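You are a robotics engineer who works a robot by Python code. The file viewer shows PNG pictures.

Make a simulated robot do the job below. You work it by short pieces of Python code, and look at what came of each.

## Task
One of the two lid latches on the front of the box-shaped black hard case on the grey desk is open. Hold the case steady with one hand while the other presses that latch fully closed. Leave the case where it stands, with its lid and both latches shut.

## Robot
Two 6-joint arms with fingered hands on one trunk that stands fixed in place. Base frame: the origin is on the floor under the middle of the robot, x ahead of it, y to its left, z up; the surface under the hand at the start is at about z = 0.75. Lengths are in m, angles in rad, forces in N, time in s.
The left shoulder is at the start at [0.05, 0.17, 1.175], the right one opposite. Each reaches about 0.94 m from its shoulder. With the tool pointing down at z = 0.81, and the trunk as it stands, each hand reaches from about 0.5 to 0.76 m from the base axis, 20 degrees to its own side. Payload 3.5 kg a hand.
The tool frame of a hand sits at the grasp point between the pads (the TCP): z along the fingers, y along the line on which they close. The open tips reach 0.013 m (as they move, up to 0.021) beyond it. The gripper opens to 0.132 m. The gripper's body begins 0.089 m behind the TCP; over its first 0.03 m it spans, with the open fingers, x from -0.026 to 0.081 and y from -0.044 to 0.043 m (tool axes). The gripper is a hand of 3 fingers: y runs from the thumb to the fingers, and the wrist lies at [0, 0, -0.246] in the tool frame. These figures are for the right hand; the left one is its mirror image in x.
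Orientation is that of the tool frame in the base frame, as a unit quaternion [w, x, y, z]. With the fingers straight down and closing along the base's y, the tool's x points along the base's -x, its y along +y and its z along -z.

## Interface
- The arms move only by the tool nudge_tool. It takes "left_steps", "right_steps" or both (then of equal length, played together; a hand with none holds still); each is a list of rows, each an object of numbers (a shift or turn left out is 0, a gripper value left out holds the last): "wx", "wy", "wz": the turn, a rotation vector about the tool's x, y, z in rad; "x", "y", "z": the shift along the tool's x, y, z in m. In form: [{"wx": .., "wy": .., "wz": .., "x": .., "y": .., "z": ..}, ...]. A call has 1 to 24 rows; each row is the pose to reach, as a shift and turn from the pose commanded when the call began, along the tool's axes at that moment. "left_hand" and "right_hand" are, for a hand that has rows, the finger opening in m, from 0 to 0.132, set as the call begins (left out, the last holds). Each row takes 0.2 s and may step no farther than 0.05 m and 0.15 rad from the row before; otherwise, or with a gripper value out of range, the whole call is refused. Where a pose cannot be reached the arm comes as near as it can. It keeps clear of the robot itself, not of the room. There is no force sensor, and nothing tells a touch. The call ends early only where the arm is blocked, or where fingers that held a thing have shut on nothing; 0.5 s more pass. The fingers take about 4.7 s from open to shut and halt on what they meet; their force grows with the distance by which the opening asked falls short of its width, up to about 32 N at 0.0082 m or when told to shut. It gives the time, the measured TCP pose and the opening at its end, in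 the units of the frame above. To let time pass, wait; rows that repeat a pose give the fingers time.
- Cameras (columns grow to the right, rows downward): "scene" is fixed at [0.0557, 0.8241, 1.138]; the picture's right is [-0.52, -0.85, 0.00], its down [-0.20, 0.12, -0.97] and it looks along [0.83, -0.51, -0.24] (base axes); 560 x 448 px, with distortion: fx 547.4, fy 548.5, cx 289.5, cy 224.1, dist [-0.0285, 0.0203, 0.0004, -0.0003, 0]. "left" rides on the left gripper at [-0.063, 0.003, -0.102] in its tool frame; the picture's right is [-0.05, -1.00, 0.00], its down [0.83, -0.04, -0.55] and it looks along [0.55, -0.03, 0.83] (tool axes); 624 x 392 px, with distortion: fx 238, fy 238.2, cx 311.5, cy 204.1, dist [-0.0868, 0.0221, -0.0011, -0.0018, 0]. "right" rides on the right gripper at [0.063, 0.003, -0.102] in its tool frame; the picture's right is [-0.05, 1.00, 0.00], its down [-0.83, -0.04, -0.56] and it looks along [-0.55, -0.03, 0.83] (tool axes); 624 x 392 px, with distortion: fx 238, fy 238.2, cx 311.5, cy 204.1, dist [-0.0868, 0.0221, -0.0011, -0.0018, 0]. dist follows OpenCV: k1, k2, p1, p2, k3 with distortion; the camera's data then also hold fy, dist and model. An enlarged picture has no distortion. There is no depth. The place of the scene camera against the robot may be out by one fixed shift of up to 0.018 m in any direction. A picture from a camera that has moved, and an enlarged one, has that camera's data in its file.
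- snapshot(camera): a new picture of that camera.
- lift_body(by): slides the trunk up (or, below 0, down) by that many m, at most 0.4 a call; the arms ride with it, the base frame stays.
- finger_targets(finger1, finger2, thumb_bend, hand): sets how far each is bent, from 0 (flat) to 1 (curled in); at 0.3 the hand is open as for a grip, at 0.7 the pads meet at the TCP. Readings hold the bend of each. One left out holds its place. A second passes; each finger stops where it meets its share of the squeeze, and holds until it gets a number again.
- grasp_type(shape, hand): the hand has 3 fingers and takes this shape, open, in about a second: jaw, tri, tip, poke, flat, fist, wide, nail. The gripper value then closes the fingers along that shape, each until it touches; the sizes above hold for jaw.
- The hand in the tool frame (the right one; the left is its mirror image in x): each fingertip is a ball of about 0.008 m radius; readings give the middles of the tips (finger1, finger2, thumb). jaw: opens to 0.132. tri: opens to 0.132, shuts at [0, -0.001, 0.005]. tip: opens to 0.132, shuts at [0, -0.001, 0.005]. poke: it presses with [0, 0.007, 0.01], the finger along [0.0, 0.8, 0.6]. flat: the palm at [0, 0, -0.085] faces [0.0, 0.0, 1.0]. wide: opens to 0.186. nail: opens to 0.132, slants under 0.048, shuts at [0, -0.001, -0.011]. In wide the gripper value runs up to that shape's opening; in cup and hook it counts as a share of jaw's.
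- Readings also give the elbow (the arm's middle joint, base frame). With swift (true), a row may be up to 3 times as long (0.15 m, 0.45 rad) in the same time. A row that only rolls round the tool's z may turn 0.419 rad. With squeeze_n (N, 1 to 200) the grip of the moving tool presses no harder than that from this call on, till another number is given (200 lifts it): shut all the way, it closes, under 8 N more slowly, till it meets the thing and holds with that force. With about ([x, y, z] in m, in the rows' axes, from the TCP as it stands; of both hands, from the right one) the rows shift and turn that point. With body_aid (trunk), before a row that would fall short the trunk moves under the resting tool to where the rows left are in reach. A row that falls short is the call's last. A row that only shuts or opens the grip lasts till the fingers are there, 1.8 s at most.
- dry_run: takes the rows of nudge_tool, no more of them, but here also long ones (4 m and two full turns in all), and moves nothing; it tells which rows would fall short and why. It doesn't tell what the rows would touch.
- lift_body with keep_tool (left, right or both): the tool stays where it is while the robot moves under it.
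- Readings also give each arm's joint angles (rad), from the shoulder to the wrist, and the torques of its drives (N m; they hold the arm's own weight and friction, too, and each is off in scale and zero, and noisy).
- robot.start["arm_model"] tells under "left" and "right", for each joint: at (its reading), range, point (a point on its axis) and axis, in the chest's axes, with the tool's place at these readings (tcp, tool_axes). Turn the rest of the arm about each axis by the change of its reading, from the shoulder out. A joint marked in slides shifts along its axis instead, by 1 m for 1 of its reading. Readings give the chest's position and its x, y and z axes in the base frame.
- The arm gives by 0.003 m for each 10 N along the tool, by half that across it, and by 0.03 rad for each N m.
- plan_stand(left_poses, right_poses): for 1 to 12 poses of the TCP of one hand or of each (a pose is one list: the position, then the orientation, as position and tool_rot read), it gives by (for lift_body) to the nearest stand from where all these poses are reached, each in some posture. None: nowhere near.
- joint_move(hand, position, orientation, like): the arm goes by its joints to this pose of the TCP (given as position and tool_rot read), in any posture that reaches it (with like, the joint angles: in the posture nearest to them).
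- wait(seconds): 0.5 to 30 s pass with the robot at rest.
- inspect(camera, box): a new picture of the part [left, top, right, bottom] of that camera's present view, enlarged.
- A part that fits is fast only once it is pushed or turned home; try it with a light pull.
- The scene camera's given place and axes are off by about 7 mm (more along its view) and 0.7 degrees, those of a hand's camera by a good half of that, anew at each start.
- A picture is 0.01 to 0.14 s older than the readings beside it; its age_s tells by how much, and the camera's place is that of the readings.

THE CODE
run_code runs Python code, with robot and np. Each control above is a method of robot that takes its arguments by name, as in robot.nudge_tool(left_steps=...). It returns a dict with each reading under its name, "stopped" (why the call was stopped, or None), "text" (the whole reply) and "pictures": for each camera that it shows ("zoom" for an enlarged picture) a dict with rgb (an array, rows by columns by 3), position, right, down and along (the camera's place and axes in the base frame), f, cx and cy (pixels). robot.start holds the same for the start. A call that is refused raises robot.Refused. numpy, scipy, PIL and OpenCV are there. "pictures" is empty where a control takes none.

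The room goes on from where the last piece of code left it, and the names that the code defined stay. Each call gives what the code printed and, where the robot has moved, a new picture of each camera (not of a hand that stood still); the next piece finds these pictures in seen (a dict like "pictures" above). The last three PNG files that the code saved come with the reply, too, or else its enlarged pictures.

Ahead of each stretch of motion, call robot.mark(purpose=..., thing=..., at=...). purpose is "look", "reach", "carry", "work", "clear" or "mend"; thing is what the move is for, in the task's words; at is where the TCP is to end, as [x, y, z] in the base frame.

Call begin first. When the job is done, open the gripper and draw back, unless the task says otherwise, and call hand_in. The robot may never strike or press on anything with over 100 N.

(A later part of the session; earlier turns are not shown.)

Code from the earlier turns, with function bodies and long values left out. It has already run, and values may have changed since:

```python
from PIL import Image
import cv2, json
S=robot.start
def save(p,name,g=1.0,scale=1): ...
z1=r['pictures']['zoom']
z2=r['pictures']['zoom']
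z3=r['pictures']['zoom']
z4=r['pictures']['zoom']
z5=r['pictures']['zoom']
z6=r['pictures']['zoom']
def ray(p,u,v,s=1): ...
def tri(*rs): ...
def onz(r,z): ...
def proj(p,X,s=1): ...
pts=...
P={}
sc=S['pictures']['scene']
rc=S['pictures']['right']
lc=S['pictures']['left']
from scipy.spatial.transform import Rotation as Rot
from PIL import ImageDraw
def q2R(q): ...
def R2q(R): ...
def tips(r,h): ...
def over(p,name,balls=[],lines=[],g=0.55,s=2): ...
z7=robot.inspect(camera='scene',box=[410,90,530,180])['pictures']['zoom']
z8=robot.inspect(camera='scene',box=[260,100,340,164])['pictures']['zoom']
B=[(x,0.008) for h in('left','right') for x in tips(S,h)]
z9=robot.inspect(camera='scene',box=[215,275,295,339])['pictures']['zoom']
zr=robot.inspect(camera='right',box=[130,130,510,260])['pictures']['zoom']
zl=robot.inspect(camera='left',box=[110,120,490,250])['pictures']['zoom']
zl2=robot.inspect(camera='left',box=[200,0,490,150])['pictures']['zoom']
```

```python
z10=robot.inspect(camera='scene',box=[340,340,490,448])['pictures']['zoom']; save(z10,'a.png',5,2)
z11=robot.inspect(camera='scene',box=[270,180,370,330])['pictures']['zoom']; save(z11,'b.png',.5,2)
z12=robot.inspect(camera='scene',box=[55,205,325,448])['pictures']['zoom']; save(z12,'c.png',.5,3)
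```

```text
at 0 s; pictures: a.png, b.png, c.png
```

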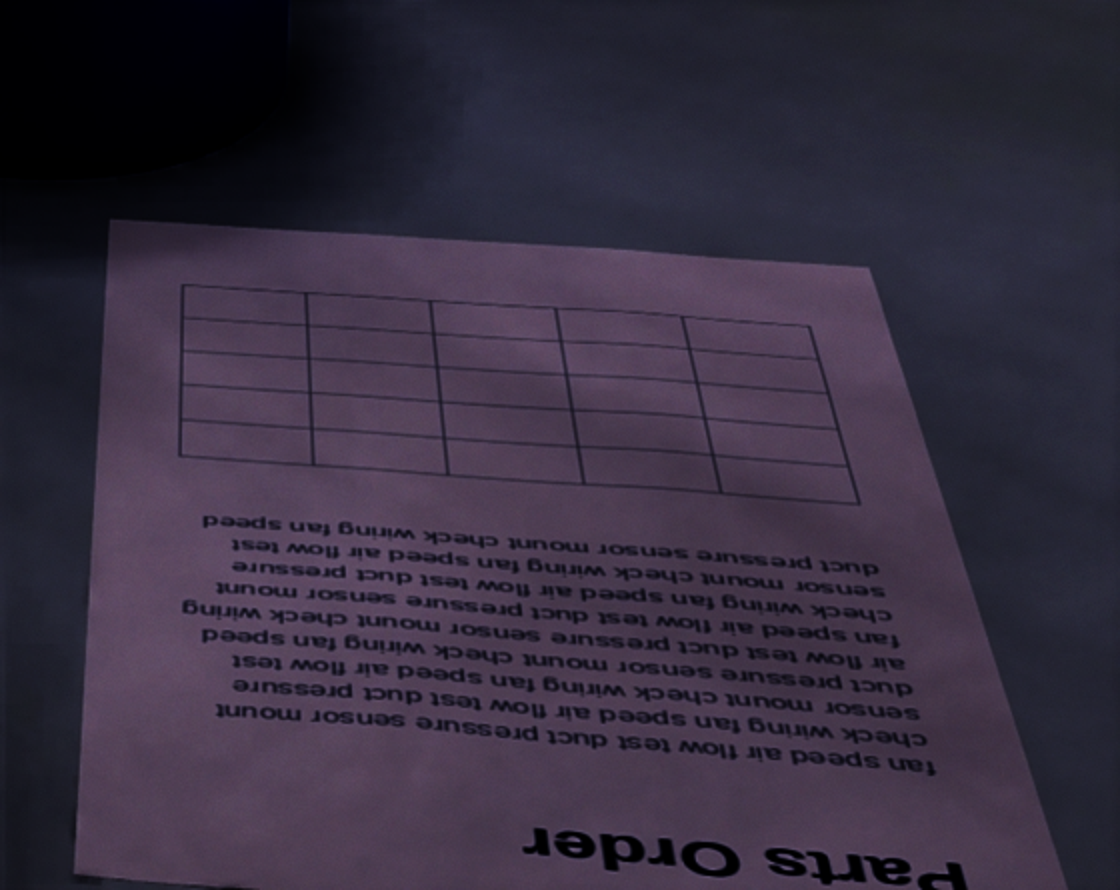

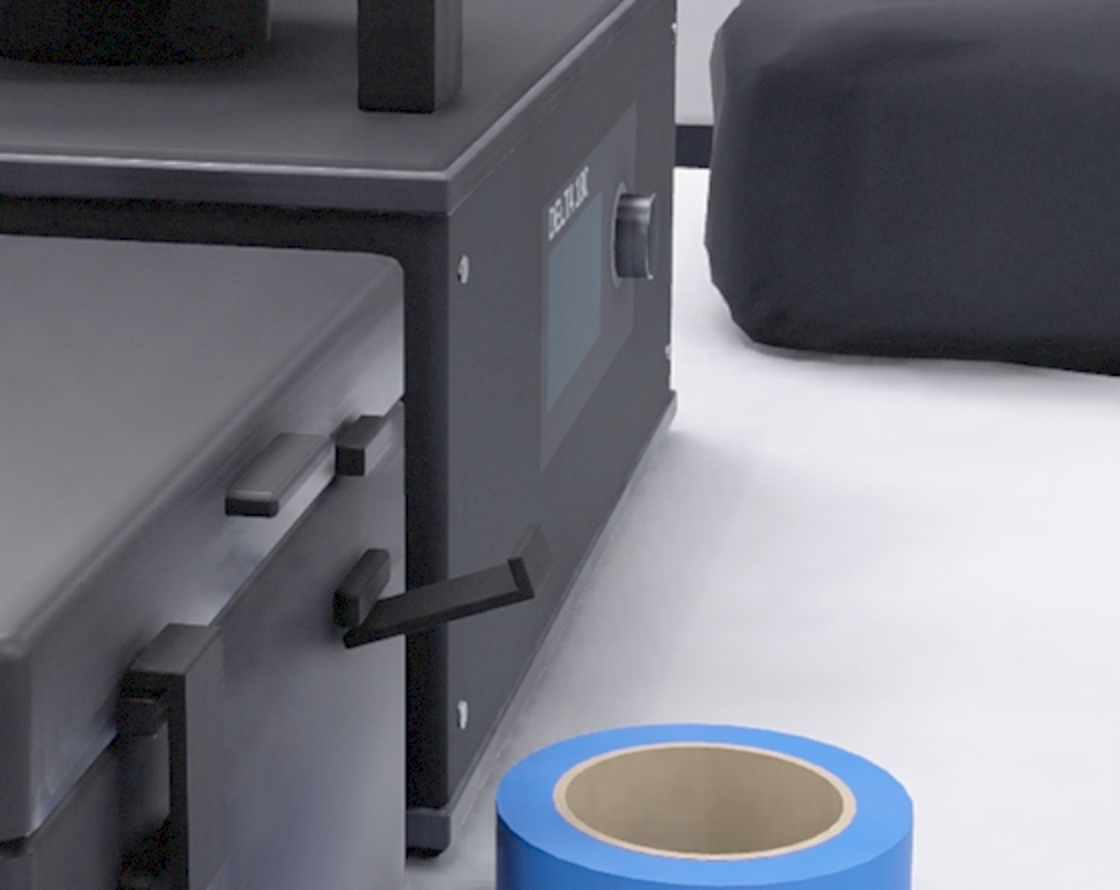

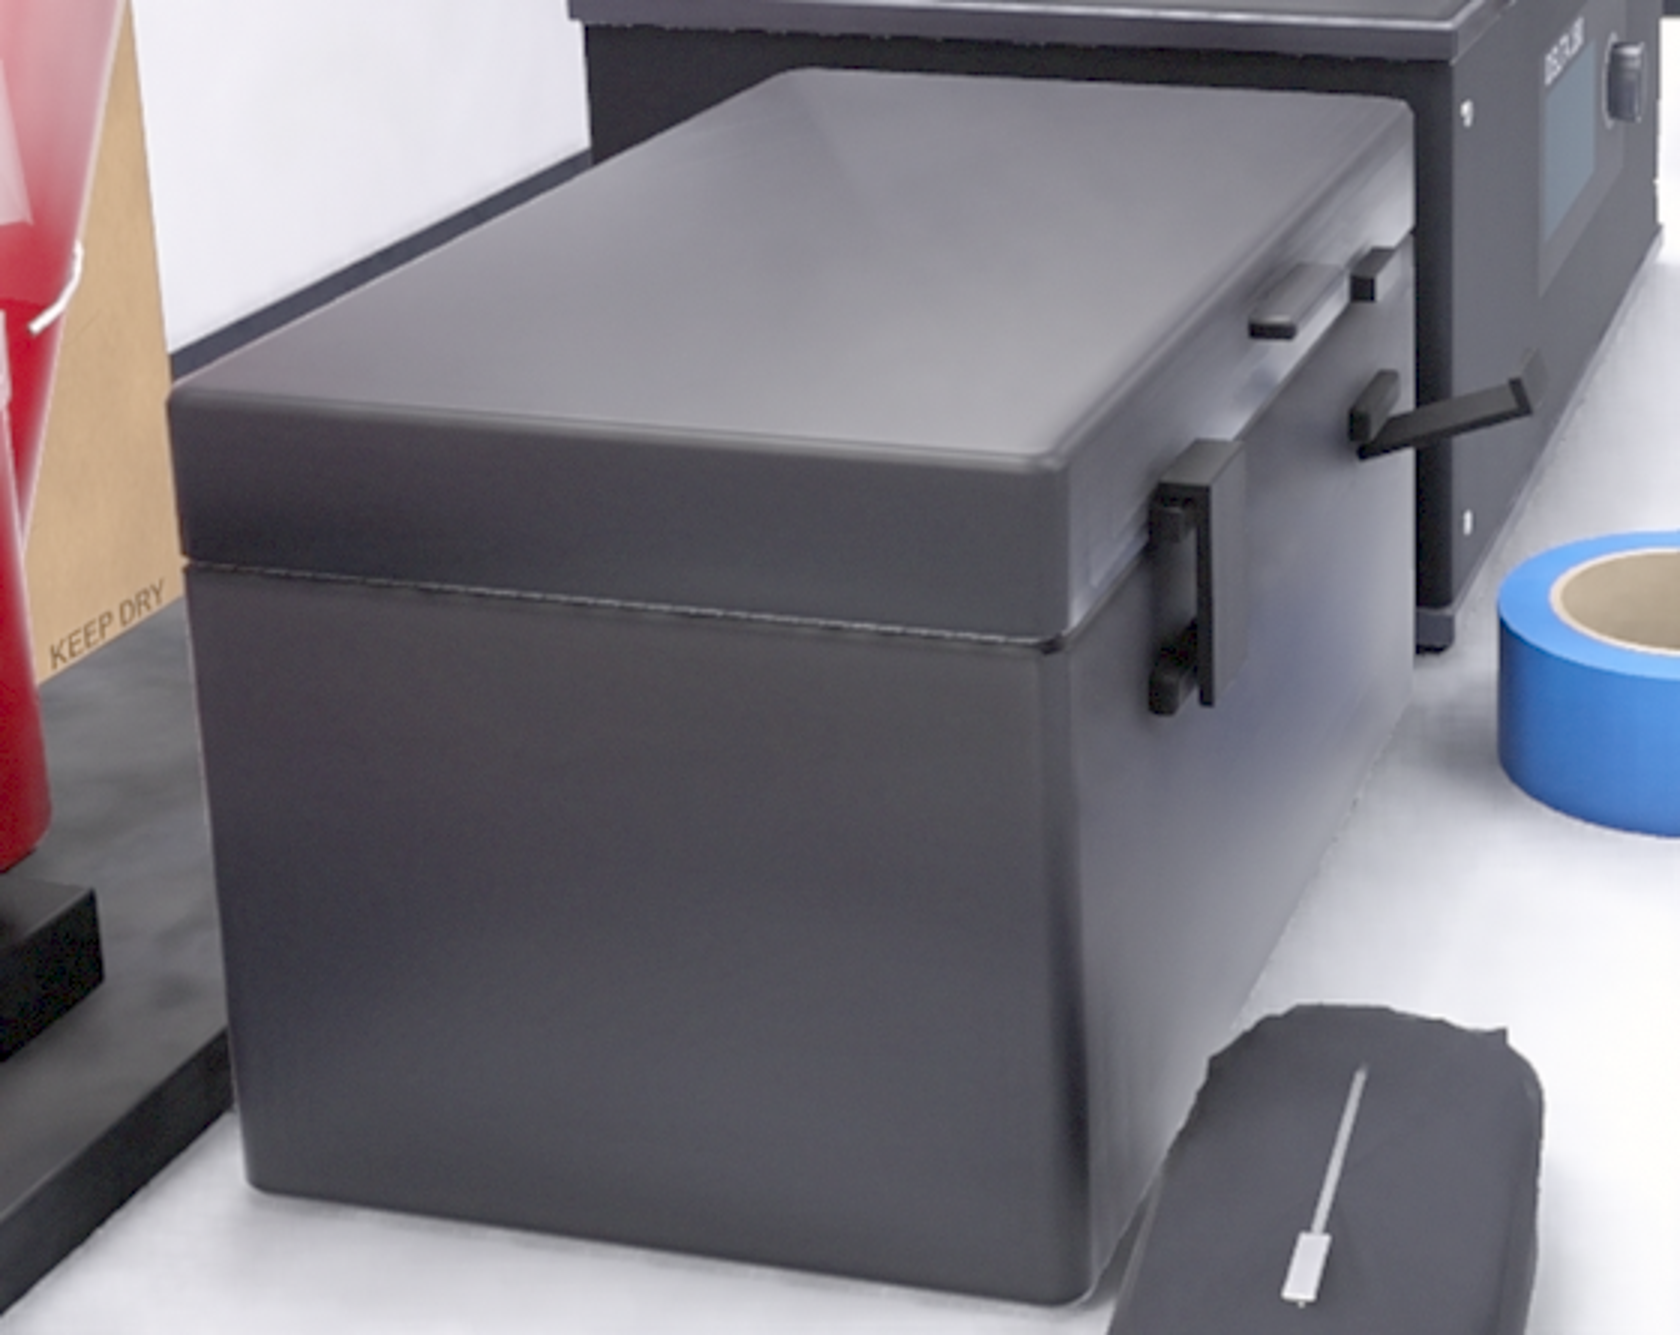

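```python
from scipy.optimize import least_squares
for z in (sc,z1,z2,z4,z7,z8,z9,z10,z11,z12): z['cam']='scene'
for z in (rc,z3,z5,z6,zr): z['cam']='right'
for z in (lc,zl,zl2): z['cam']='left'
CAL={c:np.zeros(6) for c in('scene','right','left')}
def fix(p,cam=None,C=None):
    c=(C or CAL)[cam or p['cam']]
    A=np.stack([p['right'],p['down'],p['along']],1)
    A2=A@Rot.from_rotvec(c[3:]).as_matrix()
    q=dict(p); q['position']=p['position']+A@c[:3]; q['right'],q['down'],q['along']=A2.T
    return q
TR=tips(S,'right');TL=tips(S,'left')
known=[(TR[1],z7,(260,585),2),(TR[0],z7,(362,595),2),(TR[2],z7,(868,540),2),(TL[2],z7,(82,432),2),(TL[0],z8,(362,553),2),(TL[1],z8,(568,577),2),
(TR[2],zr,(232,628),3),(TR[0],zr,(1560,478),3),(TR[1],zr,(1500,658),3),(TL[0],zl,(255,478),3),(TL[1],zl,(322,665),3),(TL[2],zl,(1630,642),3)]
feat={k:[(z4,a,2),(z5,b,2)] for k,(a,b) in pts.items()}
feat.update({'p1':[(z10,(110,219),2),(z6,(615,286),2)],'p2':[(z10,(869,267),2),(zl2,(1134,229),2)],'p3':[(z10,(75,874),2),(zl2,(498,376),2)],
'p4':[(z10,(183,285),2),(z6,(654,201),2)],'p5':[(z10,(180,456),2),(z6,(820,32),2),(zl2,(748,142),2)],'p6':[(z10,(809,326),2),(zl2,(1056,254),2)],'p7':[(z10,(860,504),2),(zl2,(919,382),2)],
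'zip':[(z12,(1363,1068),3),(zl2,(395,150),2)],'pull':[(z12,(1306,1266),3),(zl2,(266,333),2)],
'd1':[(z11,(549,251),2),(zr,(1345,925),3)],'d2':[(z11,(548,413),2),(zr,(1296,815),3)],'d3':[(z11,(600,335),2),(zr,(1091,952),3)],'d4':[(z11,(602,190),2),(zr,(1113,1063),3)],'d5':[(z11,(540,472),2),(zr,(1309,767),3)],'screw':[(z11,(668,352),2),(zr,(826,1038),3)]})
def res(x):
    C={'scene':x[:6],'right':x[6:12],'left':x[12:18]}
    R=list(x[:6]/[.008,.008,.012,.01,.01,.01])+list(x[6:12]/([.003]*3+[.006]*3))+list(x[12:18]/([.003]*3+[.006]*3))
    for X,p,uv,s in known:
        o,d=ray(fix(p,C=C),*uv,s); R+=list(np.cross(X-o,d)/.001)
    zs=[]
    for k,ob in feat.items():
        rs=[ray(fix(p,C=C),*uv,s) for p,uv,s in ob]; X,_=tri(*rs)
        for o,d in rs: R+=list(np.cross(X-o,d)/.0006)
        if k[0]=='p' and k[1].isdigit(): zs.append(X[2])
    R+=list((np.array(zs)-np.mean(zs))/.001)
    return np.array(R)
sol=least_squares(res,np.zeros(18),x_scale=.01); x=sol.x
CAL={'scene':x[:6],'right':x[6:12],'left':x[12:18]}; print(CAL,sol.cost)
for k,ob in feat.items():
    P[k],e=tri(*[ray(fix(p),*uv,s) for p,uv,s in ob]); print(k,P[k],e)
print('case bottom far',tri(ray(fix(z2),331,388),ray(fix(z6),552,615,2)))
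print('seam far',tri(ray(fix(z4),541,100,2),ray(fix(z6),785,765,2)))
print('top far front',tri(ray(fix(z12),1405,103,3),ray(fix(z3),462,258)))
print('top far back',tri(ray(fix(z12),790,70,3),ray(fix(z3),535,368)))
print('bottom near',tri(ray(fix(z12),1075,1303,3),ray(fix(zl2),235,107,2)))
print('seam near',tri(ray(fix(z12),1055,645,3),ray(fix(zl2),108,33,2)))
```

```text
{'scene': array([ 0.0047,  0.0001, -0.0023,  0.0095,  0.0053,  0.003 ]), 'right': array([ 0.0021, -0.0033, -0.0018, -0.0021, -0.0056, -0.0041]), 'left': array([ 0.0034,  0.0006,  0.0021, -0.0033,  0.0025, -0.0027])} 8.536776118434837
hook outer near [0.6821 0.3834 0.8731] [0.0001, 0.0001]
hook tip near [0.6848 0.3859 0.8834] [0.0001, 0.0001]
hook outer far [0.7016 0.3642 0.8732] [0.0001, 0.0001]
hook tip far [0.7043 0.3673 0.8834] [0.0, 0.0]
keep ft near [0.7121 0.4148 0.9092] [0.0001, 0.0001]
keep fb near [0.7118 0.4149 0.902 ] [0.0001, 0.0001]
keep ft far [0.7324 0.3943 0.9096] [0.0004, 0.0004]
keep bt near [0.7173 0.4199 0.9093] [0.0002, 0.0002]
keep bt far [0.7377 0.3999 0.9092] [0.0, 0.0]
block ft near [0.7102 0.4179 0.8721] [0.0001, 0.0001]
block ft far [0.736  0.3928 0.8721] [0.0002, 0.0002]
block fb near [0.7101 0.4181 0.8635] [0.0001, 0.0001]
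p1 [0.6335 0.3452 0.7499] [0.0, 0.0]
p2 [0.5386 0.2317 0.7502] [0.0001, 0.0001]
p3 [0.473  0.4799 0.7497] [0.0002, 0.0002]
p4 [0.6047 0.35   0.7499] [0.0001, 0.0001]
p5 [0.5567 0.3904 0.7497] [0.0, 0.0003, 0.0002]
p6 [0.5288 0.2593 0.7501] [0.0001, 0.0001]
p7 [0.4808 0.2996 0.75  ] [0.0001, 0.0001]
zip [0.5441 0.522  0.7921] [0.0001, 0.0001]
pull [0.4867 0.5697 0.7949] [0.0, 0.0]
d1 [0.906  0.2239 0.8979] [0.0002, 0.0002]
d2 [0.9063 0.2235 0.8426] [0.0001, 0.0001]
d3 [0.9825 0.1478 0.8426] [0.0002, 0.0002]
d4 [0.982  0.1482 0.8967] [0.0003, 0.0003]
d5 [0.8973 0.2325 0.8257] [0.0004, 0.0004]
screw [1.1099 0.0201 0.7896] [0.0, 0.0]
case bottom far (array([0.7772, 0.3647, 0.7482]), [0.0031, 0.0031])
seam far (array([0.7749, 0.3641, 0.9   ]), [0.0005, 0.0005])
top far front (array([0.7763, 0.365 , 0.9379]), [0.0006, 0.0006])
top far back (array([0.9121, 0.5027, 0.9381]), [0.0012, 0.0012])
bottom near (array([0.5566, 0.5848, 0.751 ]), [0.0005, 0.0005])
seam near (array([0.5557, 0.5854, 0.8992]), [0.0005, 0.0005])
at 0 s; pictures: none, as the robot has not moved
```

```python
hd=np.radians(45.3); F=np.array([np.cos(hd),np.sin(hd),0]); U=np.array([0,0,1.]); L=np.cross(U,F)
O=(P['keep bt near']+P['keep bt far'])/2; O[2]=0
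def cf(X): X=np.array(X)-O; return np.array([X@F,X@L,X[2]])
def bf(f,l,z): return O+f*F+l*L+z*U
def onl(r,l): o,d=r; return o+d*(l-(o-O)@L)/(d@L)
for k in pts: print(k,cf(P[k]))
ln=cf(P['hook outer near'])[1]
for n,uv in dict(outer_bot=(411,689),inner_bot=(399,661),outer_top=(852,567)).items(): print('open',n,cf(onl(ray(fix(z4),*uv,2),ln)))
k=cf(onz(ray(fix(z9),517,318,2),0.9092)); print('keeper2',k)
for n,uv in dict(outer_bot=(600,826),inner_bot=(558,824),outer_top=(590,260),tip=(455,250)).items(): print('shut',n,cf(onl(ray(fix(z9),*uv,2),k[1]-.001)))
print('tape',[cf(onz(ray(fix(z11),*uv,2),z)) for uv,z in (((705,800),.79),((705,800),.8))], tri(ray(fix(z11),705,800,2),ray(fix(z6),556,480,2)))
def Rright(t):
    z=F*np.cos(t)-U*np.sin(t); x=L; return np.stack([x,np.cross(z,x),z],1)
def Rleft(t,h=hd):
    f=np.array([np.cos(h),np.sin(h),0]); z=f*np.sin(t)-U*np.cos(t); y=np.cross(U,f); return np.stack([np.cross(y,z),y,z],1)
for t in (25,30,35):
  R=Rright(np.radians(t))
  for X in (bf(-.085,0,.855),bf(-.05,0,.855),bf(-.015,0,.90)):
    w=X-R[:,2]*.246-np.array([.05,-.17,1.175]); print(t,np.linalg.norm(w),np.degrees(np.arccos(w@R[:,2]/np.linalg.norm(w))),np.degrees(np.arctan2(w[1],w[0])))
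for t in (20,25,30):
  R=Rleft(np.radians(t))
  for X in (bf(.07,.07,.97),bf(.07,.07,.94),bf(.095,.07,.94)):
    w=X-R[:,2]*.246-np.array([.05,.17,1.175]); print('L',t,X,np.linalg.norm(w))
```

```text
hook outer near [-0.0507  0.0136  0.8731]
hook tip near [-0.0471  0.0135  0.8834]
hook outer far [-0.0507 -0.0137  0.8732]
hook tip far [-0.0467 -0.0135  0.8834]
keep ft near [-0.0074  0.0144  0.9092]
keep fb near [-0.0075  0.0147  0.902 ]
keep ft far [-0.0077 -0.0145  0.9096]
keep bt near [-0.0001  0.0143  0.9093]
keep bt far [ 0.0001 -0.0143  0.9092]
block ft near [-0.0065  0.0179  0.8721]
block ft far [-0.0062 -0.0181  0.8721]
block fb near [-0.0065  0.0181  0.8635]
open outer_bot [-0.0027  0.0136  0.8557]
open inner_bot [-0.0014  0.0136  0.8588]
open outer_top [-0.0507  0.0136  0.8731]
keeper2 [-0.0065  0.1927  0.9092]
shut outer_bot [-0.0128  0.1917  0.8635]
shut inner_bot [-0.009   0.1917  0.8633]
shut outer_top [-0.0127  0.1917  0.9145]
shut tip [-0.0009  0.1917  0.9144]
tape [array([-0.0845, -0.0667,  0.79  ]), array([-0.0873, -0.0426,  0.8   ])] (array([0.6985, 0.3157, 0.7984]), [0.0005, 0.0005])
25 0.6240412848734197 8.184223199164721 38.072238428915654
25 0.656740919957823 8.570947375757228 38.4790538921021
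25 0.6769206120237188 12.007664685148866 38.8426981156183
30 0.627035945341036 13.35840560943266 38.19223711245239
30 0.6601127556030931 14.044034427921565 38.58608412374509
30 0.6819594001625692 18.105566271574926 38.93874605351714
35 0.6325552262833571 19.58993903337164 38.3269734786661
35 0.6659639982079233 20.297353098837586 38.70649249325961
35 0.6893939090393743 24.47020906576462 39.04698773086785
L 20 [0.727  0.5089 0.97  ] 0.6784255421257613
L 20 [0.727  0.5089 0.94  ] 0.6779316729035701
L 20 [0.7446 0.5267 0.94  ] 0.7013298647382453
L 25 [0.727  0.5089 0.97  ] 0.659691643888096
L 25 [0.727  0.5089 0.94  ] 0.6595573986235902
L 25 [0.7446 0.5267 0.94  ] 0.68285930561906
L 30 [0.727  0.5089 0.97  ] 0.6418374815541883
L 30 [0.727  0.5089 0.94  ] 0.6421626100669243
L 30 [0.7446 0.5267 0.94  ] 0.6653584684805648
at 0 s; pictures: none, as the robot has not moved
```

```python
for uv in ((900,73),(1100,84),(1300,95)): print('top',cf(onl(ray(fix(z12),*uv,3),-.062)))
print(cf([0.7749, 0.3641, 0.9]),cf([0.5557, 0.5854, 0.8992]),cf([0.9121, 0.5027, 0.9381]))
CMD={'left':(np.array(S['left_position']),q2R([0,0,1,0])),'right':(np.array(S['right_position']),q2R([0,0,1,0]))}
def rows(h,poses):
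    p0,R0=CMD[h]; out=[]
    for p,R in poses:
        d=R0.T@(p-p0); w=Rot.from_matrix(R0.T@R).as_rotvec()
        out.append(dict(zip(('x','y','z','wx','wy','wz'),map(float,[*d,*w]))))
    return out
def slerp(A,B,s): return A@Rot.from_rotvec(Rot.from_matrix(A.T@B).as_rotvec()*s).as_matrix()
def bez(C,n,ease=lambda t:t*t*(3-2*t)):
    C=np.array(C); t=np.linspace(0,1,400)[:,None]
    B=(1-t)**3*C[0]+3*t*(1-t)**2*C[1]+3*t*t*(1-t)*C[2]+t**3*C[3]
    s=np.r_[0,np.cumsum(np.linalg.norm(np.diff(B,axis=0),axis=1))]; s/=s[-1]
    return [np.array([np.interp(ease((i+1)/n),s,B[:,k]) for k in range(3)]) for i in range(n)]
def show(r,hs=('left','right')):
    print('t',r['time'],'stopped',r['stopped'],'chest',r.get('chest position'))
    for h in hs:
        p=np.array(r[h+'_position']); R=q2R(r[h+'_tool_rot'])
        print(h,'tcp',cf(p),'err',cf(p)-cf(CMD[h][0]),'rot err',Rot.from_matrix(CMD[h][1].T@R).as_rotvec())
        print('  tips',[cf(x) for x in tips(r,h)],r[h+'_fingertips'],r[h+'_bend'])
        print('  q',r[h+'_joint angles'],'tq',r[h+'_joint torques'])
def go(**kw):
    a={k:v for k,v in kw.items() if k not in('left','right')}
    for h in('left','right'):
        if h in kw: a[h+'_steps']=rows(h,kw[h])
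    r=robot.nudge_tool(**a)
    for h in('left','right'):
        if h in kw: CMD[h]=kw[h][-1]
    if r['stopped']: print(r['text'])
    show(r); return r
RL=Rleft(np.radians(22))
tl=np.array([[-.012,.074,.005],[.012,.074,.005],[0,-.075,.004]])
best=min(np.linspace(-.1,.1,201),key=lambda a:abs(np.diff((tl[1:]@(RL@Rot.from_rotvec([a,0,0]).as_matrix()).T)[:,2])[0]))
RL=RL@Rot.from_rotvec([best,0,0]).as_matrix(); dz=(tl@RL.T)[:,2]; print(best,dz)
ZT=0.940+0.0085-dz.min(); PL=bf(.075,.07,ZT); print(PL)
p0,R0=CMD['left']; n=16
sm=lambda t:min(1,t)**2*(3-2*min(1,t))
path=bez([p0,p0+[.13,.01,-.01],PL+[0,0,.11],PL],n,lambda t:1-(1-t)**3*(1+3*t))
LP=[(p,slerp(R0,RL,sm((i+1)/11))) for i,p in enumerate(path)]
print(np.array([cf(p) for p in path]))
print(robot.dry_run(left_steps=rows('left',LP))['text'])
```

```text
top [ 0.1586 -0.062   0.9409]
top [ 0.0951 -0.062   0.9406]
top [ 0.0334 -0.062   0.9403]
[ 0.0008 -0.0659  0.9   ] [0.0039 0.2456 0.8992] [ 0.1958 -0.0659  0.9381]
-0.03900000000000001 [ 0.0025 -0.0065 -0.0064]
[0.7305 0.5125 0.955 ]
[[-0.1277  0.2494  1.1054]
 [-0.1128  0.2364  1.1036]
 [-0.0912  0.2176  1.1003]
 [-0.0655  0.195   1.0952]
 [-0.0378  0.1706  1.0876]
 [-0.0102  0.1461  1.0771]
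 [ 0.0156  0.1232  1.0633]
 [ 0.0377  0.1034  1.046 ]
 [ 0.0547  0.0883  1.0261]
 [ 0.0657  0.0784  1.0054]
 [ 0.0715  0.0731  0.9869]
 [ 0.074   0.0709  0.9725]
 [ 0.0748  0.0702  0.9628]
 [ 0.075   0.07    0.9574]
 [ 0.075   0.07    0.9553]
 [ 0.075   0.07    0.955 ]]
every row is in reach
left fingertips at the last pose, as now bent (base frame): [[0.686, 0.572, 0.96], [0.671, 0.556, 0.951], [0.786, 0.461, 0.951]]
at 0 s; pictures: scene
```

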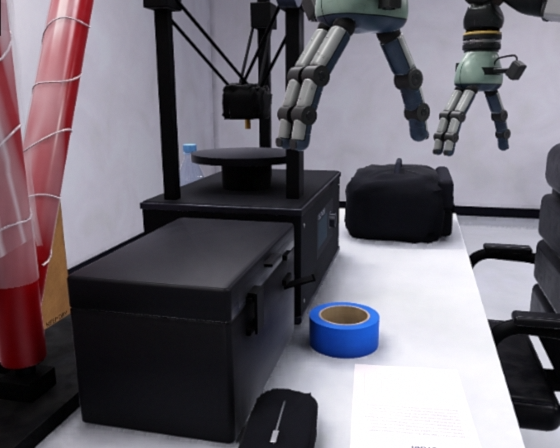

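```python
robot.mark(purpose='reach',thing='black hard case',at=PL.tolist())
rL=go(left=LP[:-2]+[LP[-1]])
za=robot.inspect(camera='scene',box=[130,190,280,290])['pictures']['zoom']; za['cam']='scene'
over(fix(za),'a.png',[(x,0.008) for x in tips(rL,'left')],g=.6)
```

```text
t 4.1 stopped None chest [0.0012, 0.0013, 1.1747]
left tcp [0.0754 0.0695 0.9586] err [ 0.0004 -0.0005  0.0036] rot err [-0.0031  0.0024 -0.0007]
  tips [array([0.0874, 0.1439, 0.9611]), array([0.0652, 0.1429, 0.952 ]), array([ 0.0782, -0.0055,  0.952 ])] [[-0.0121, 0.0743, 0.0053], [0.0119, 0.0733, 0.0054], [0.0, -0.0752, 0.004]] [0.3, 0.3, 0.3]
  q [0.407, 1.59, 0.0, 0.26, -0.187, -1.251, 1.99] tq [0.09, 14.42, -0.28, -0.34, -0.18, 0.3, -0.06]
right tcp [-0.2812 -0.1907  1.0587] err [-0.0003 -0.0001  0.    ] rot err [0.002 0.    0.   ]
  tips [array([-0.2367, -0.1302,  1.0537]), array([-0.2207, -0.1464,  1.0535]), array([-0.3346, -0.2436,  1.0545])] [[0.0117, 0.0742, 0.0049], [-0.0111, 0.0742, 0.0051], [-0.0001, -0.0751, 0.0044]] [0.3, 0.3, 0.3]
  q [-0.38, 1.766, 0.0, 0.255, 0.0, -1.766, -1.19] tq [1.99, 13.85, 0.25, 5.22, -0.11, -0.24, -0.03]
at 4 s; pictures: scene, left, a.png
```

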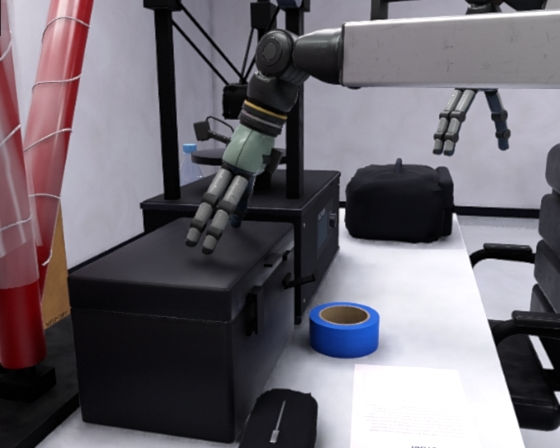

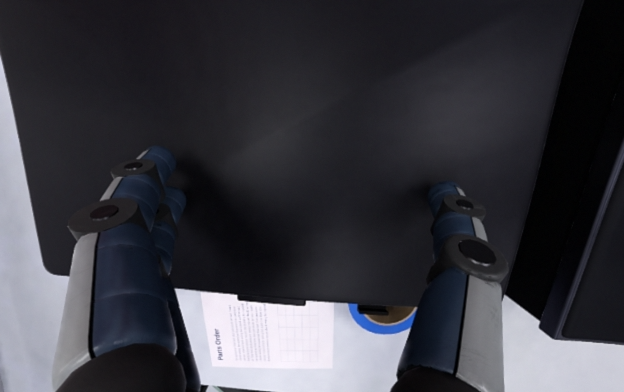

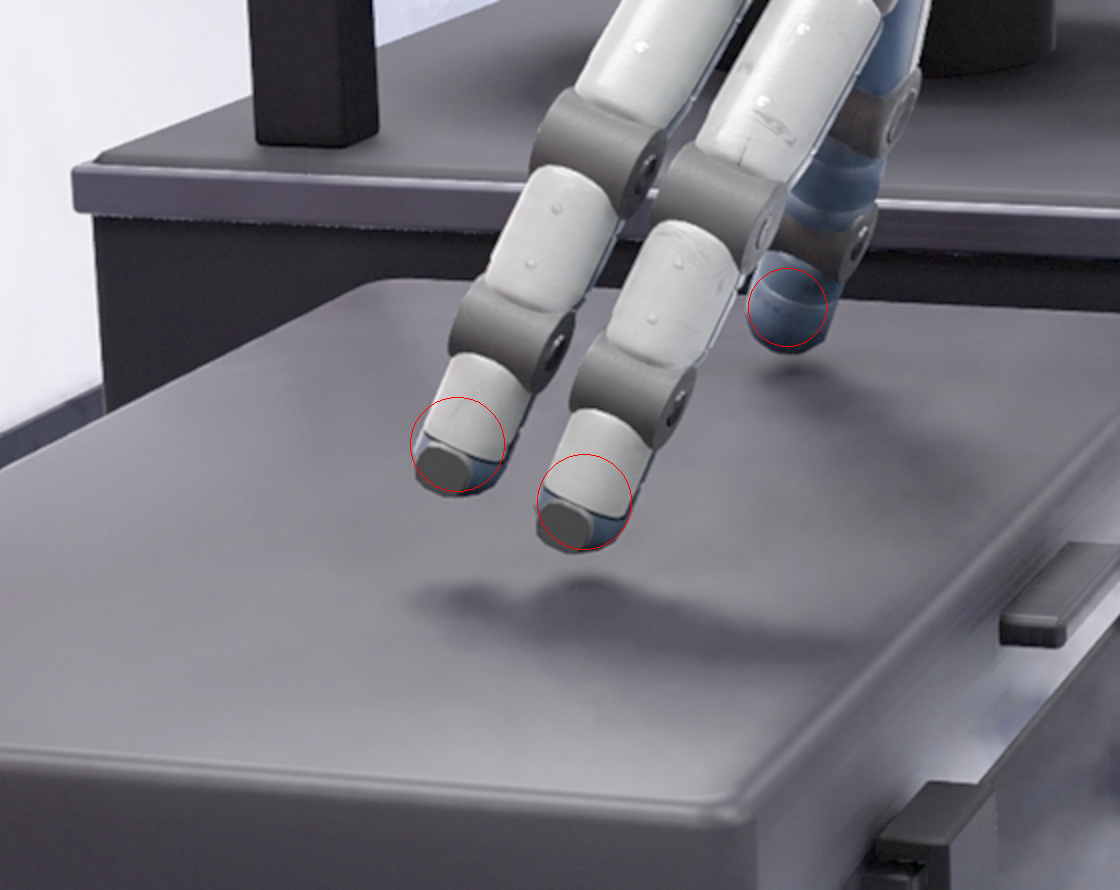

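```python
robot.mark(purpose='work',thing='black hard case (hold steady)',at=(PL-[0,0,.003]).tolist())
rL2=go(left=[(PL-[0,0,d],RL) for d in (.004,.007,.009)])
robot.mark(purpose='reach',thing='open lid latch',at=bf(-.07,0,.85).tolist())
rp=robot.grasp_type(shape='poke',hand='right'); show(rp)
za=robot.inspect(camera='scene',box=[130,190,280,290])['pictures']['zoom']; za['cam']='scene'
over(fix(za),'a.png',[(x,0.008) for x in tips(rp,'left')],g=.6)
zb=robot.inspect(camera='scene',box=[410,80,530,170])['pictures']['zoom']; zb['cam']='scene'
over(fix(zb),'b.png',[(x,0.008) for x in tips(rp,'right')],g=.8)
```

```text
t 5.1 stopped None chest [0.0006, 0.0009, 1.1749]
left tcp [0.0749 0.0695 0.9528] err [-0.0001 -0.0005  0.0068] rot err [ 0.0079 -0.0036 -0.003 ]
  tips [array([0.087 , 0.1439, 0.9545]), array([0.0645, 0.145 , 0.9466]), array([ 0.0774, -0.0071,  0.947 ])] [[-0.0121, 0.0743, 0.0053], [0.0117, 0.0755, 0.0042], [0.0001, -0.0767, 0.0039]] [0.3, 0.29, 0.3]
  q [0.41, 1.581, 0.0, 0.258, -0.18, -1.234, 1.991] tq [-0.98, 7.63, -0.36, -0.42, 0.39, -0.2, -0.05]
right tcp [-0.2814 -0.1902  1.0586] err [-0.0005  0.0004 -0.0001] rot err [0.002 0.    0.   ]
  tips [array([-0.2369, -0.1297,  1.0536]), array([-0.2209, -0.1459,  1.0534]), array([-0.3348, -0.2431,  1.0544])] [[0.0117, 0.0742, 0.0049], [-0.0111, 0.0742, 0.0051], [-0.0001, -0.0751, 0.0044]] [0.3, 0.3, 0.3]
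  q [-0.38, 1.765, 0.0, 0.255, 0.0, -1.766, -1.19] tq [1.84, 13.73, 0.8, 4.38, -0.09, -0.3, -0.1]
t 6.7 stopped None chest [0.0006, 0.0009, 1.1748]
left tcp [0.075  0.069  0.9525] err [-0.     -0.001   0.0065] rot err [ 0.0105 -0.0046 -0.0035]
  tips [array([0.0871, 0.1434, 0.954 ]), array([0.0637, 0.1443, 0.9455]), array([ 0.0771, -0.0069,  0.9476])] [[-0.0121, 0.0743, 0.0053], [0.0128, 0.0753, 0.0044], [0.0001, -0.076, 0.0032]] [0.3, 0.29, 0.31]
  q [0.41, 1.581, 0.0, 0.258, -0.18, -1.234, 1.991] tq [-0.83, 8.64, -0.35, -0.42, 0.17, -0.41, -0.09]
right tcp [-0.2814 -0.1902  1.0586] err [-0.0004  0.0003 -0.0001] rot err [0.002 0.    0.   ]
  tips [array([-0.2786, -0.1701,  1.0764]), array([-0.2614, -0.1869,  1.0763]), array([-0.2631, -0.171 ,  1.0726])] [[0.0124, 0.0161, -0.0178], [-0.0117, 0.0165, -0.0177], [0.0008, 0.0265, -0.0141]] [0.73, 0.73, 1.0]
  q [-0.38, 1.766, 0.0, 0.255, 0.0, -1.766, -1.19] tq [1.54, 13.91, 0.58, 5.21, -0.05, -0.18, 0.01]
at 7 s; pictures: scene, right, left, a.png, b.png
```

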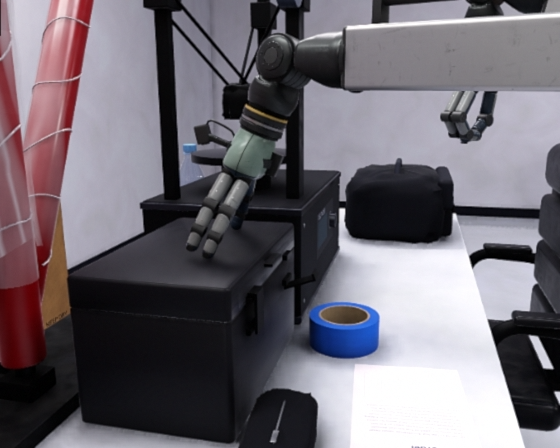

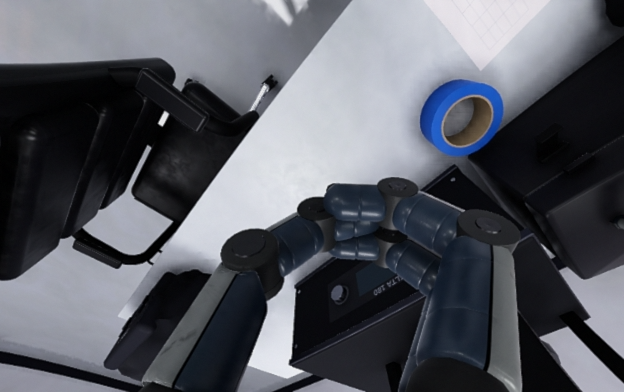

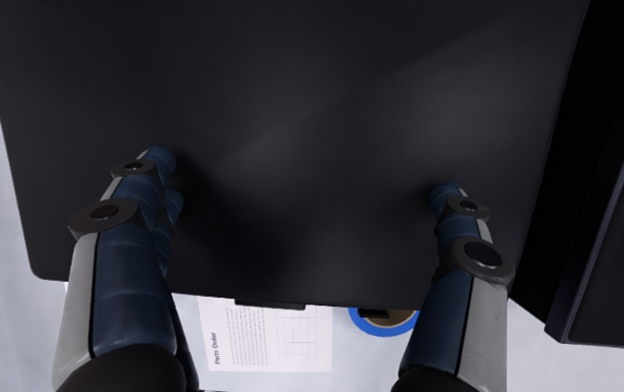

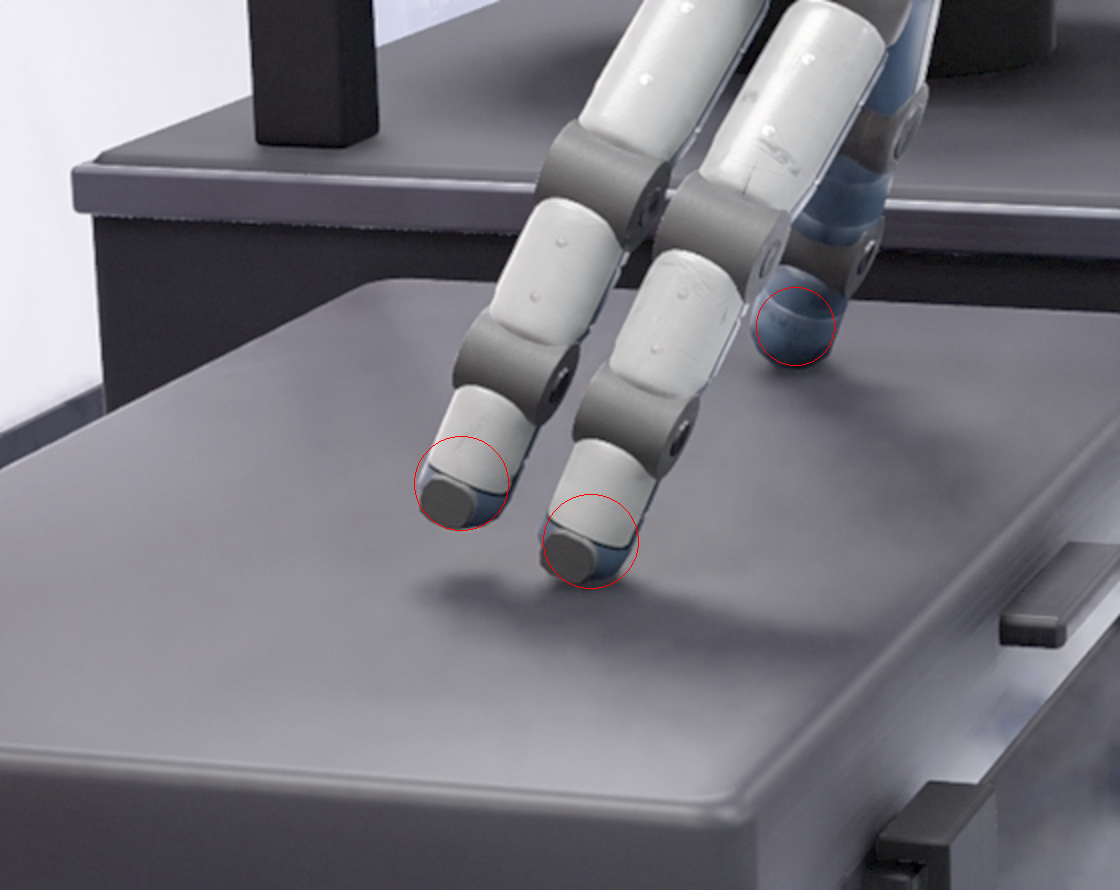

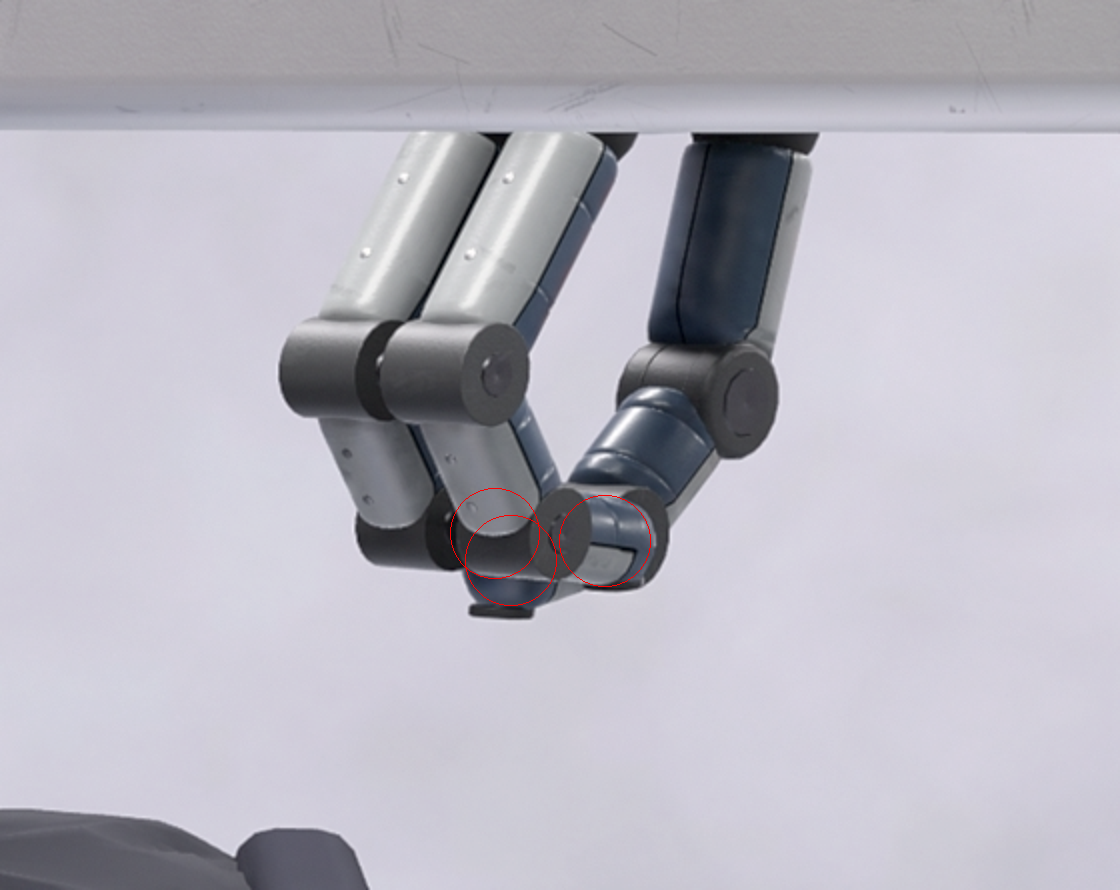

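```python
print(rp['text'])
r=robot.snapshot(camera='right'); print(r['text'])
zb=robot.inspect(camera='right',box=[200,140,520,320])['pictures']['zoom']; zb['cam']='right'
over(fix(zb),'b.png',[(x,0.008) for x in tips(rp,'right')],g=.6)
print(robot.dry_run(right_steps=[dict(x=0)])['text'])
```

```text
time: 6.7
left_position: [0.7312, 0.5117, 0.9525]
left_tool_rot: [0.173, -0.382, 0.904, 0.087]
left_width: 0.1301
left_shape: jaw
left_bend: [0.3, 0.29, 0.31]
left_fingertips: [[-0.0121, 0.0743, 0.0053], [0.0128, 0.0753, 0.0044], [0.0001, -0.076, 0.0032]]
left_joint angles: [0.41, 1.581, 0.0, 0.258, -0.18, -1.234, 1.991]
left_joint torques: [-0.83, 8.64, -0.35, -0.42, 0.17, -0.41, -0.09]
left_elbow: [0.5816, 0.3981, 1.1812]
right_position: [0.6648, 0.0761, 1.0586]
right_tool_rot: [0.0, 0.0, 1.0, -0.001]
right_width: 0.0001
right_shape: poke
right_bend: [0.73, 0.73, 1.0]
right_fingertips: [[0.0124, 0.0161, -0.0178], [-0.0117, 0.0165, -0.0177], [0.0008, 0.0265, -0.0141]]
right_joint angles: [-0.38, 1.766, 0.0, 0.255, 0.0, -1.766, -1.19]
right_joint torques: [1.54, 13.91, 0.58, 5.21, -0.05, -0.18, 0.01]
right_elbow: [0.5732, 0.0384, 1.2895]
trunk travel left (down, up): [-0.66, 0.05]
chest position: [0.0006, 0.0009, 1.1748]
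chest axes: [[1.0, 0.0, 0.0002], [0.0, 1.0, -0.0003], [-0.0002, 0.0003, 1.0]]
taken
every row is in reach
right fingertips at the last pose, as now bent (base frame): [[0.653, 0.091, 1.077], [0.677, 0.091, 1.077], [0.665, 0.101, 1.073]]
at 7 s; pictures: scene, b.png
```

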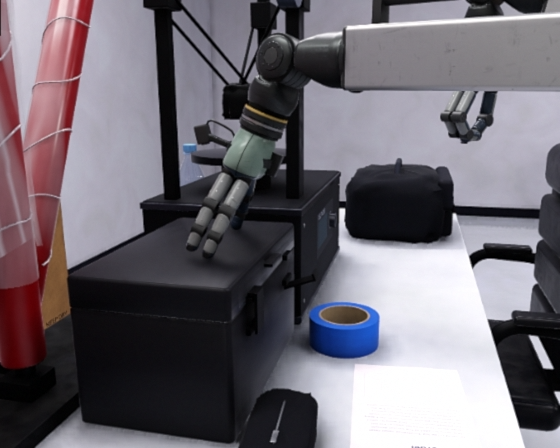

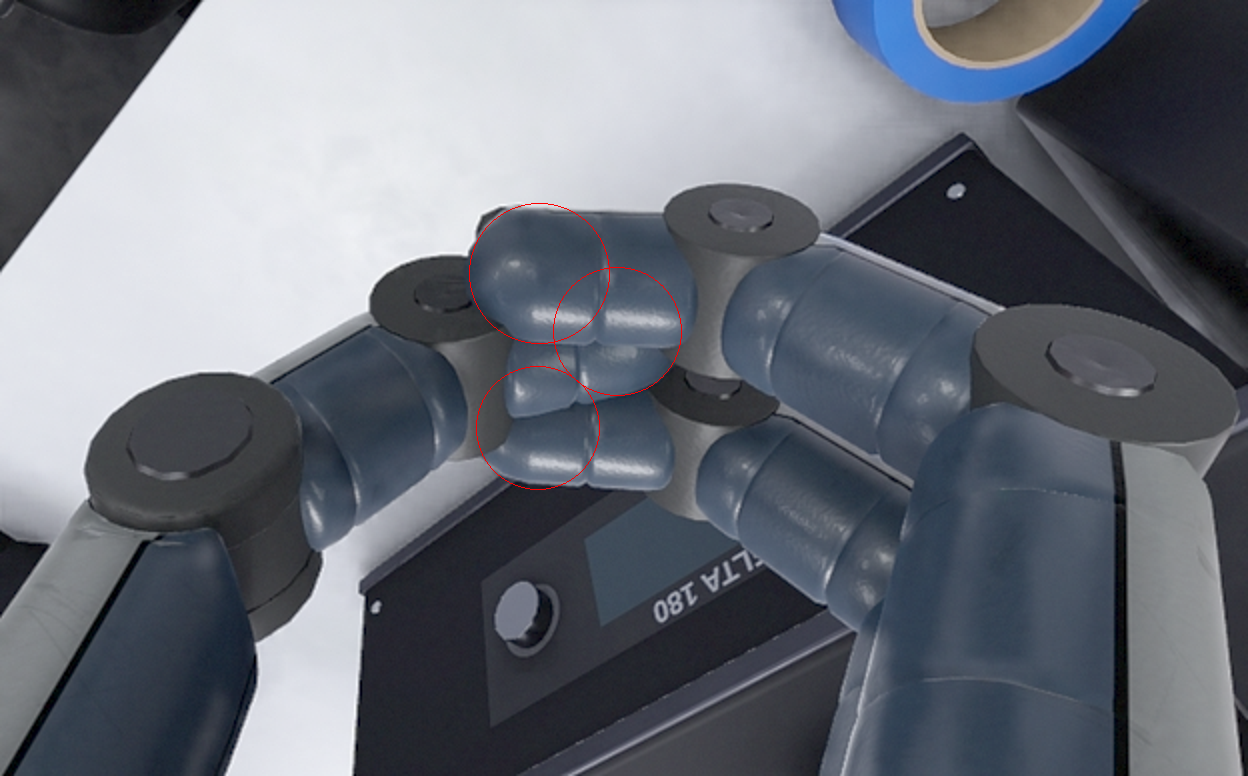

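```python
rp=robot.finger_targets(thumb_bend=0.63,hand='right'); show(rp)
zb=robot.inspect(camera='scene',box=[410,80,530,170])['pictures']['zoom']; zb['cam']='scene'
over(fix(zb),'b.png',[(x,0.008) for x in tips(rp,'right')],g=.8)
```

```text
t 8.2 stopped None chest [0.0007, 0.0009, 1.1748]
left tcp [0.0747 0.0692 0.9529] err [-0.0003 -0.0008  0.0069] rot err [ 0.0085 -0.0057 -0.004 ]
  tips [array([0.0868, 0.1437, 0.9546]), array([0.0645, 0.1444, 0.9458]), array([ 0.0774, -0.0072,  0.9474])] [[-0.0121, 0.0743, 0.0053], [0.0119, 0.0751, 0.005], [-0.0001, -0.0765, 0.0038]] [0.3, 0.29, 0.3]
  q [0.41, 1.581, 0.0, 0.258, -0.182, -1.236, 1.991] tq [-0.38, 8.03, -0.22, -1.01, 0.06, -0.45, -0.06]
right tcp [-0.2814 -0.1902  1.0586] err [-0.0004  0.0003 -0.0001] rot err [0.002 0.    0.   ]
  tips [array([-0.2813, -0.1728,  1.0819]), array([-0.2648, -0.1901,  1.0812]), array([-0.2675, -0.1758,  1.0808])] [[0.0123, 0.0123, -0.0233], [-0.0116, 0.0118, -0.0226], [0.0005, 0.02, -0.0222]] [0.76, 0.76, 0.93]
  q [-0.38, 1.766, 0.0, 0.255, 0.0, -1.766, -1.19] tq [1.76, 14.06, 0.61, 5.55, -0.07, -0.26, -0.09]
at 8 s; pictures: scene, b.png
```

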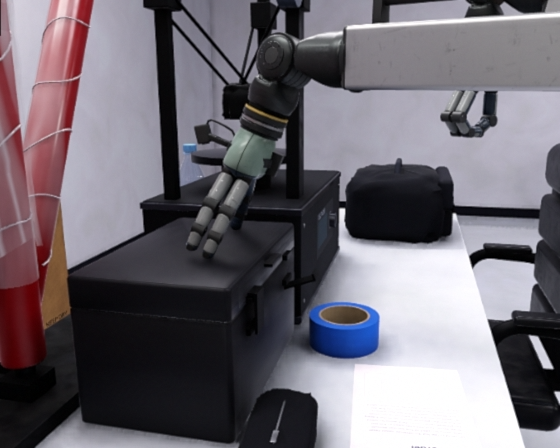

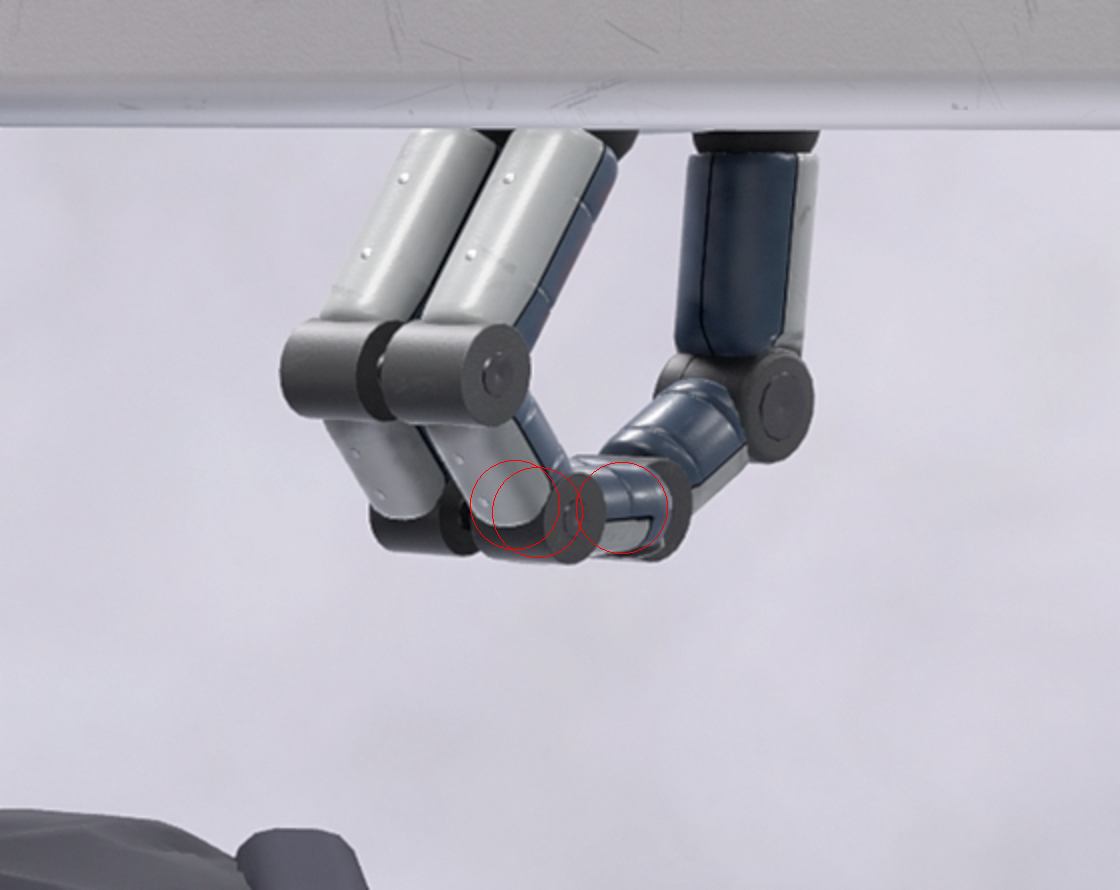

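```python
print(rp['text'])
print(robot.dry_run(right_steps=[dict(x=0)])['text'])
zb=robot.inspect(camera='right',box=[200,140,520,320])['pictures']['zoom']; zb['cam']='right'
over(fix(zb),'b.png',[(x,0.008) for x in tips(rp,'right')],g=.6)
```

```text
time: 8.2
left_position: [0.7309, 0.5117, 0.9529]
left_tool_rot: [0.173, -0.382, 0.903, 0.088]
left_width: 0.1321
left_shape: jaw
left_bend: [0.3, 0.29, 0.3]
left_fingertips: [[-0.0121, 0.0743, 0.0053], [0.0119, 0.0751, 0.005], [-0.0001, -0.0765, 0.0038]]
left_joint angles: [0.41, 1.581, 0.0, 0.258, -0.182, -1.236, 1.991]
left_joint torques: [-0.38, 8.03, -0.22, -1.01, 0.06, -0.45, -0.06]
left_elbow: [0.5816, 0.3981, 1.1812]
right_position: [0.6648, 0.0761, 1.0586]
right_tool_rot: [0.0, 0.0, 1.0, -0.001]
right_width: 0.0001
right_shape: fingers
right_bend: [0.76, 0.76, 0.93]
right_fingertips: [[0.0123, 0.0123, -0.0233], [-0.0116, 0.0118, -0.0226], [0.0005, 0.02, -0.0222]]
right_joint angles: [-0.38, 1.766, 0.0, 0.255, 0.0, -1.766, -1.19]
right_joint torques: [1.76, 14.06, 0.61, 5.55, -0.07, -0.26, -0.09]
right_elbow: [0.5732, 0.0384, 1.2895]
trunk travel left (down, up): [-0.66, 0.05]
chest position: [0.0007, 0.0009, 1.1748]
chest axes: [[1.0, 0.0, 0.0001], [0.0, 1.0, -0.0002], [-0.0001, 0.0002, 1.0]]
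every row is in reach
right fingertips at the last pose, as now bent (base frame): [[0.653, 0.087, 1.082], [0.677, 0.087, 1.082], [0.665, 0.095, 1.081]]
at 8 s; pictures: scene, b.png
```

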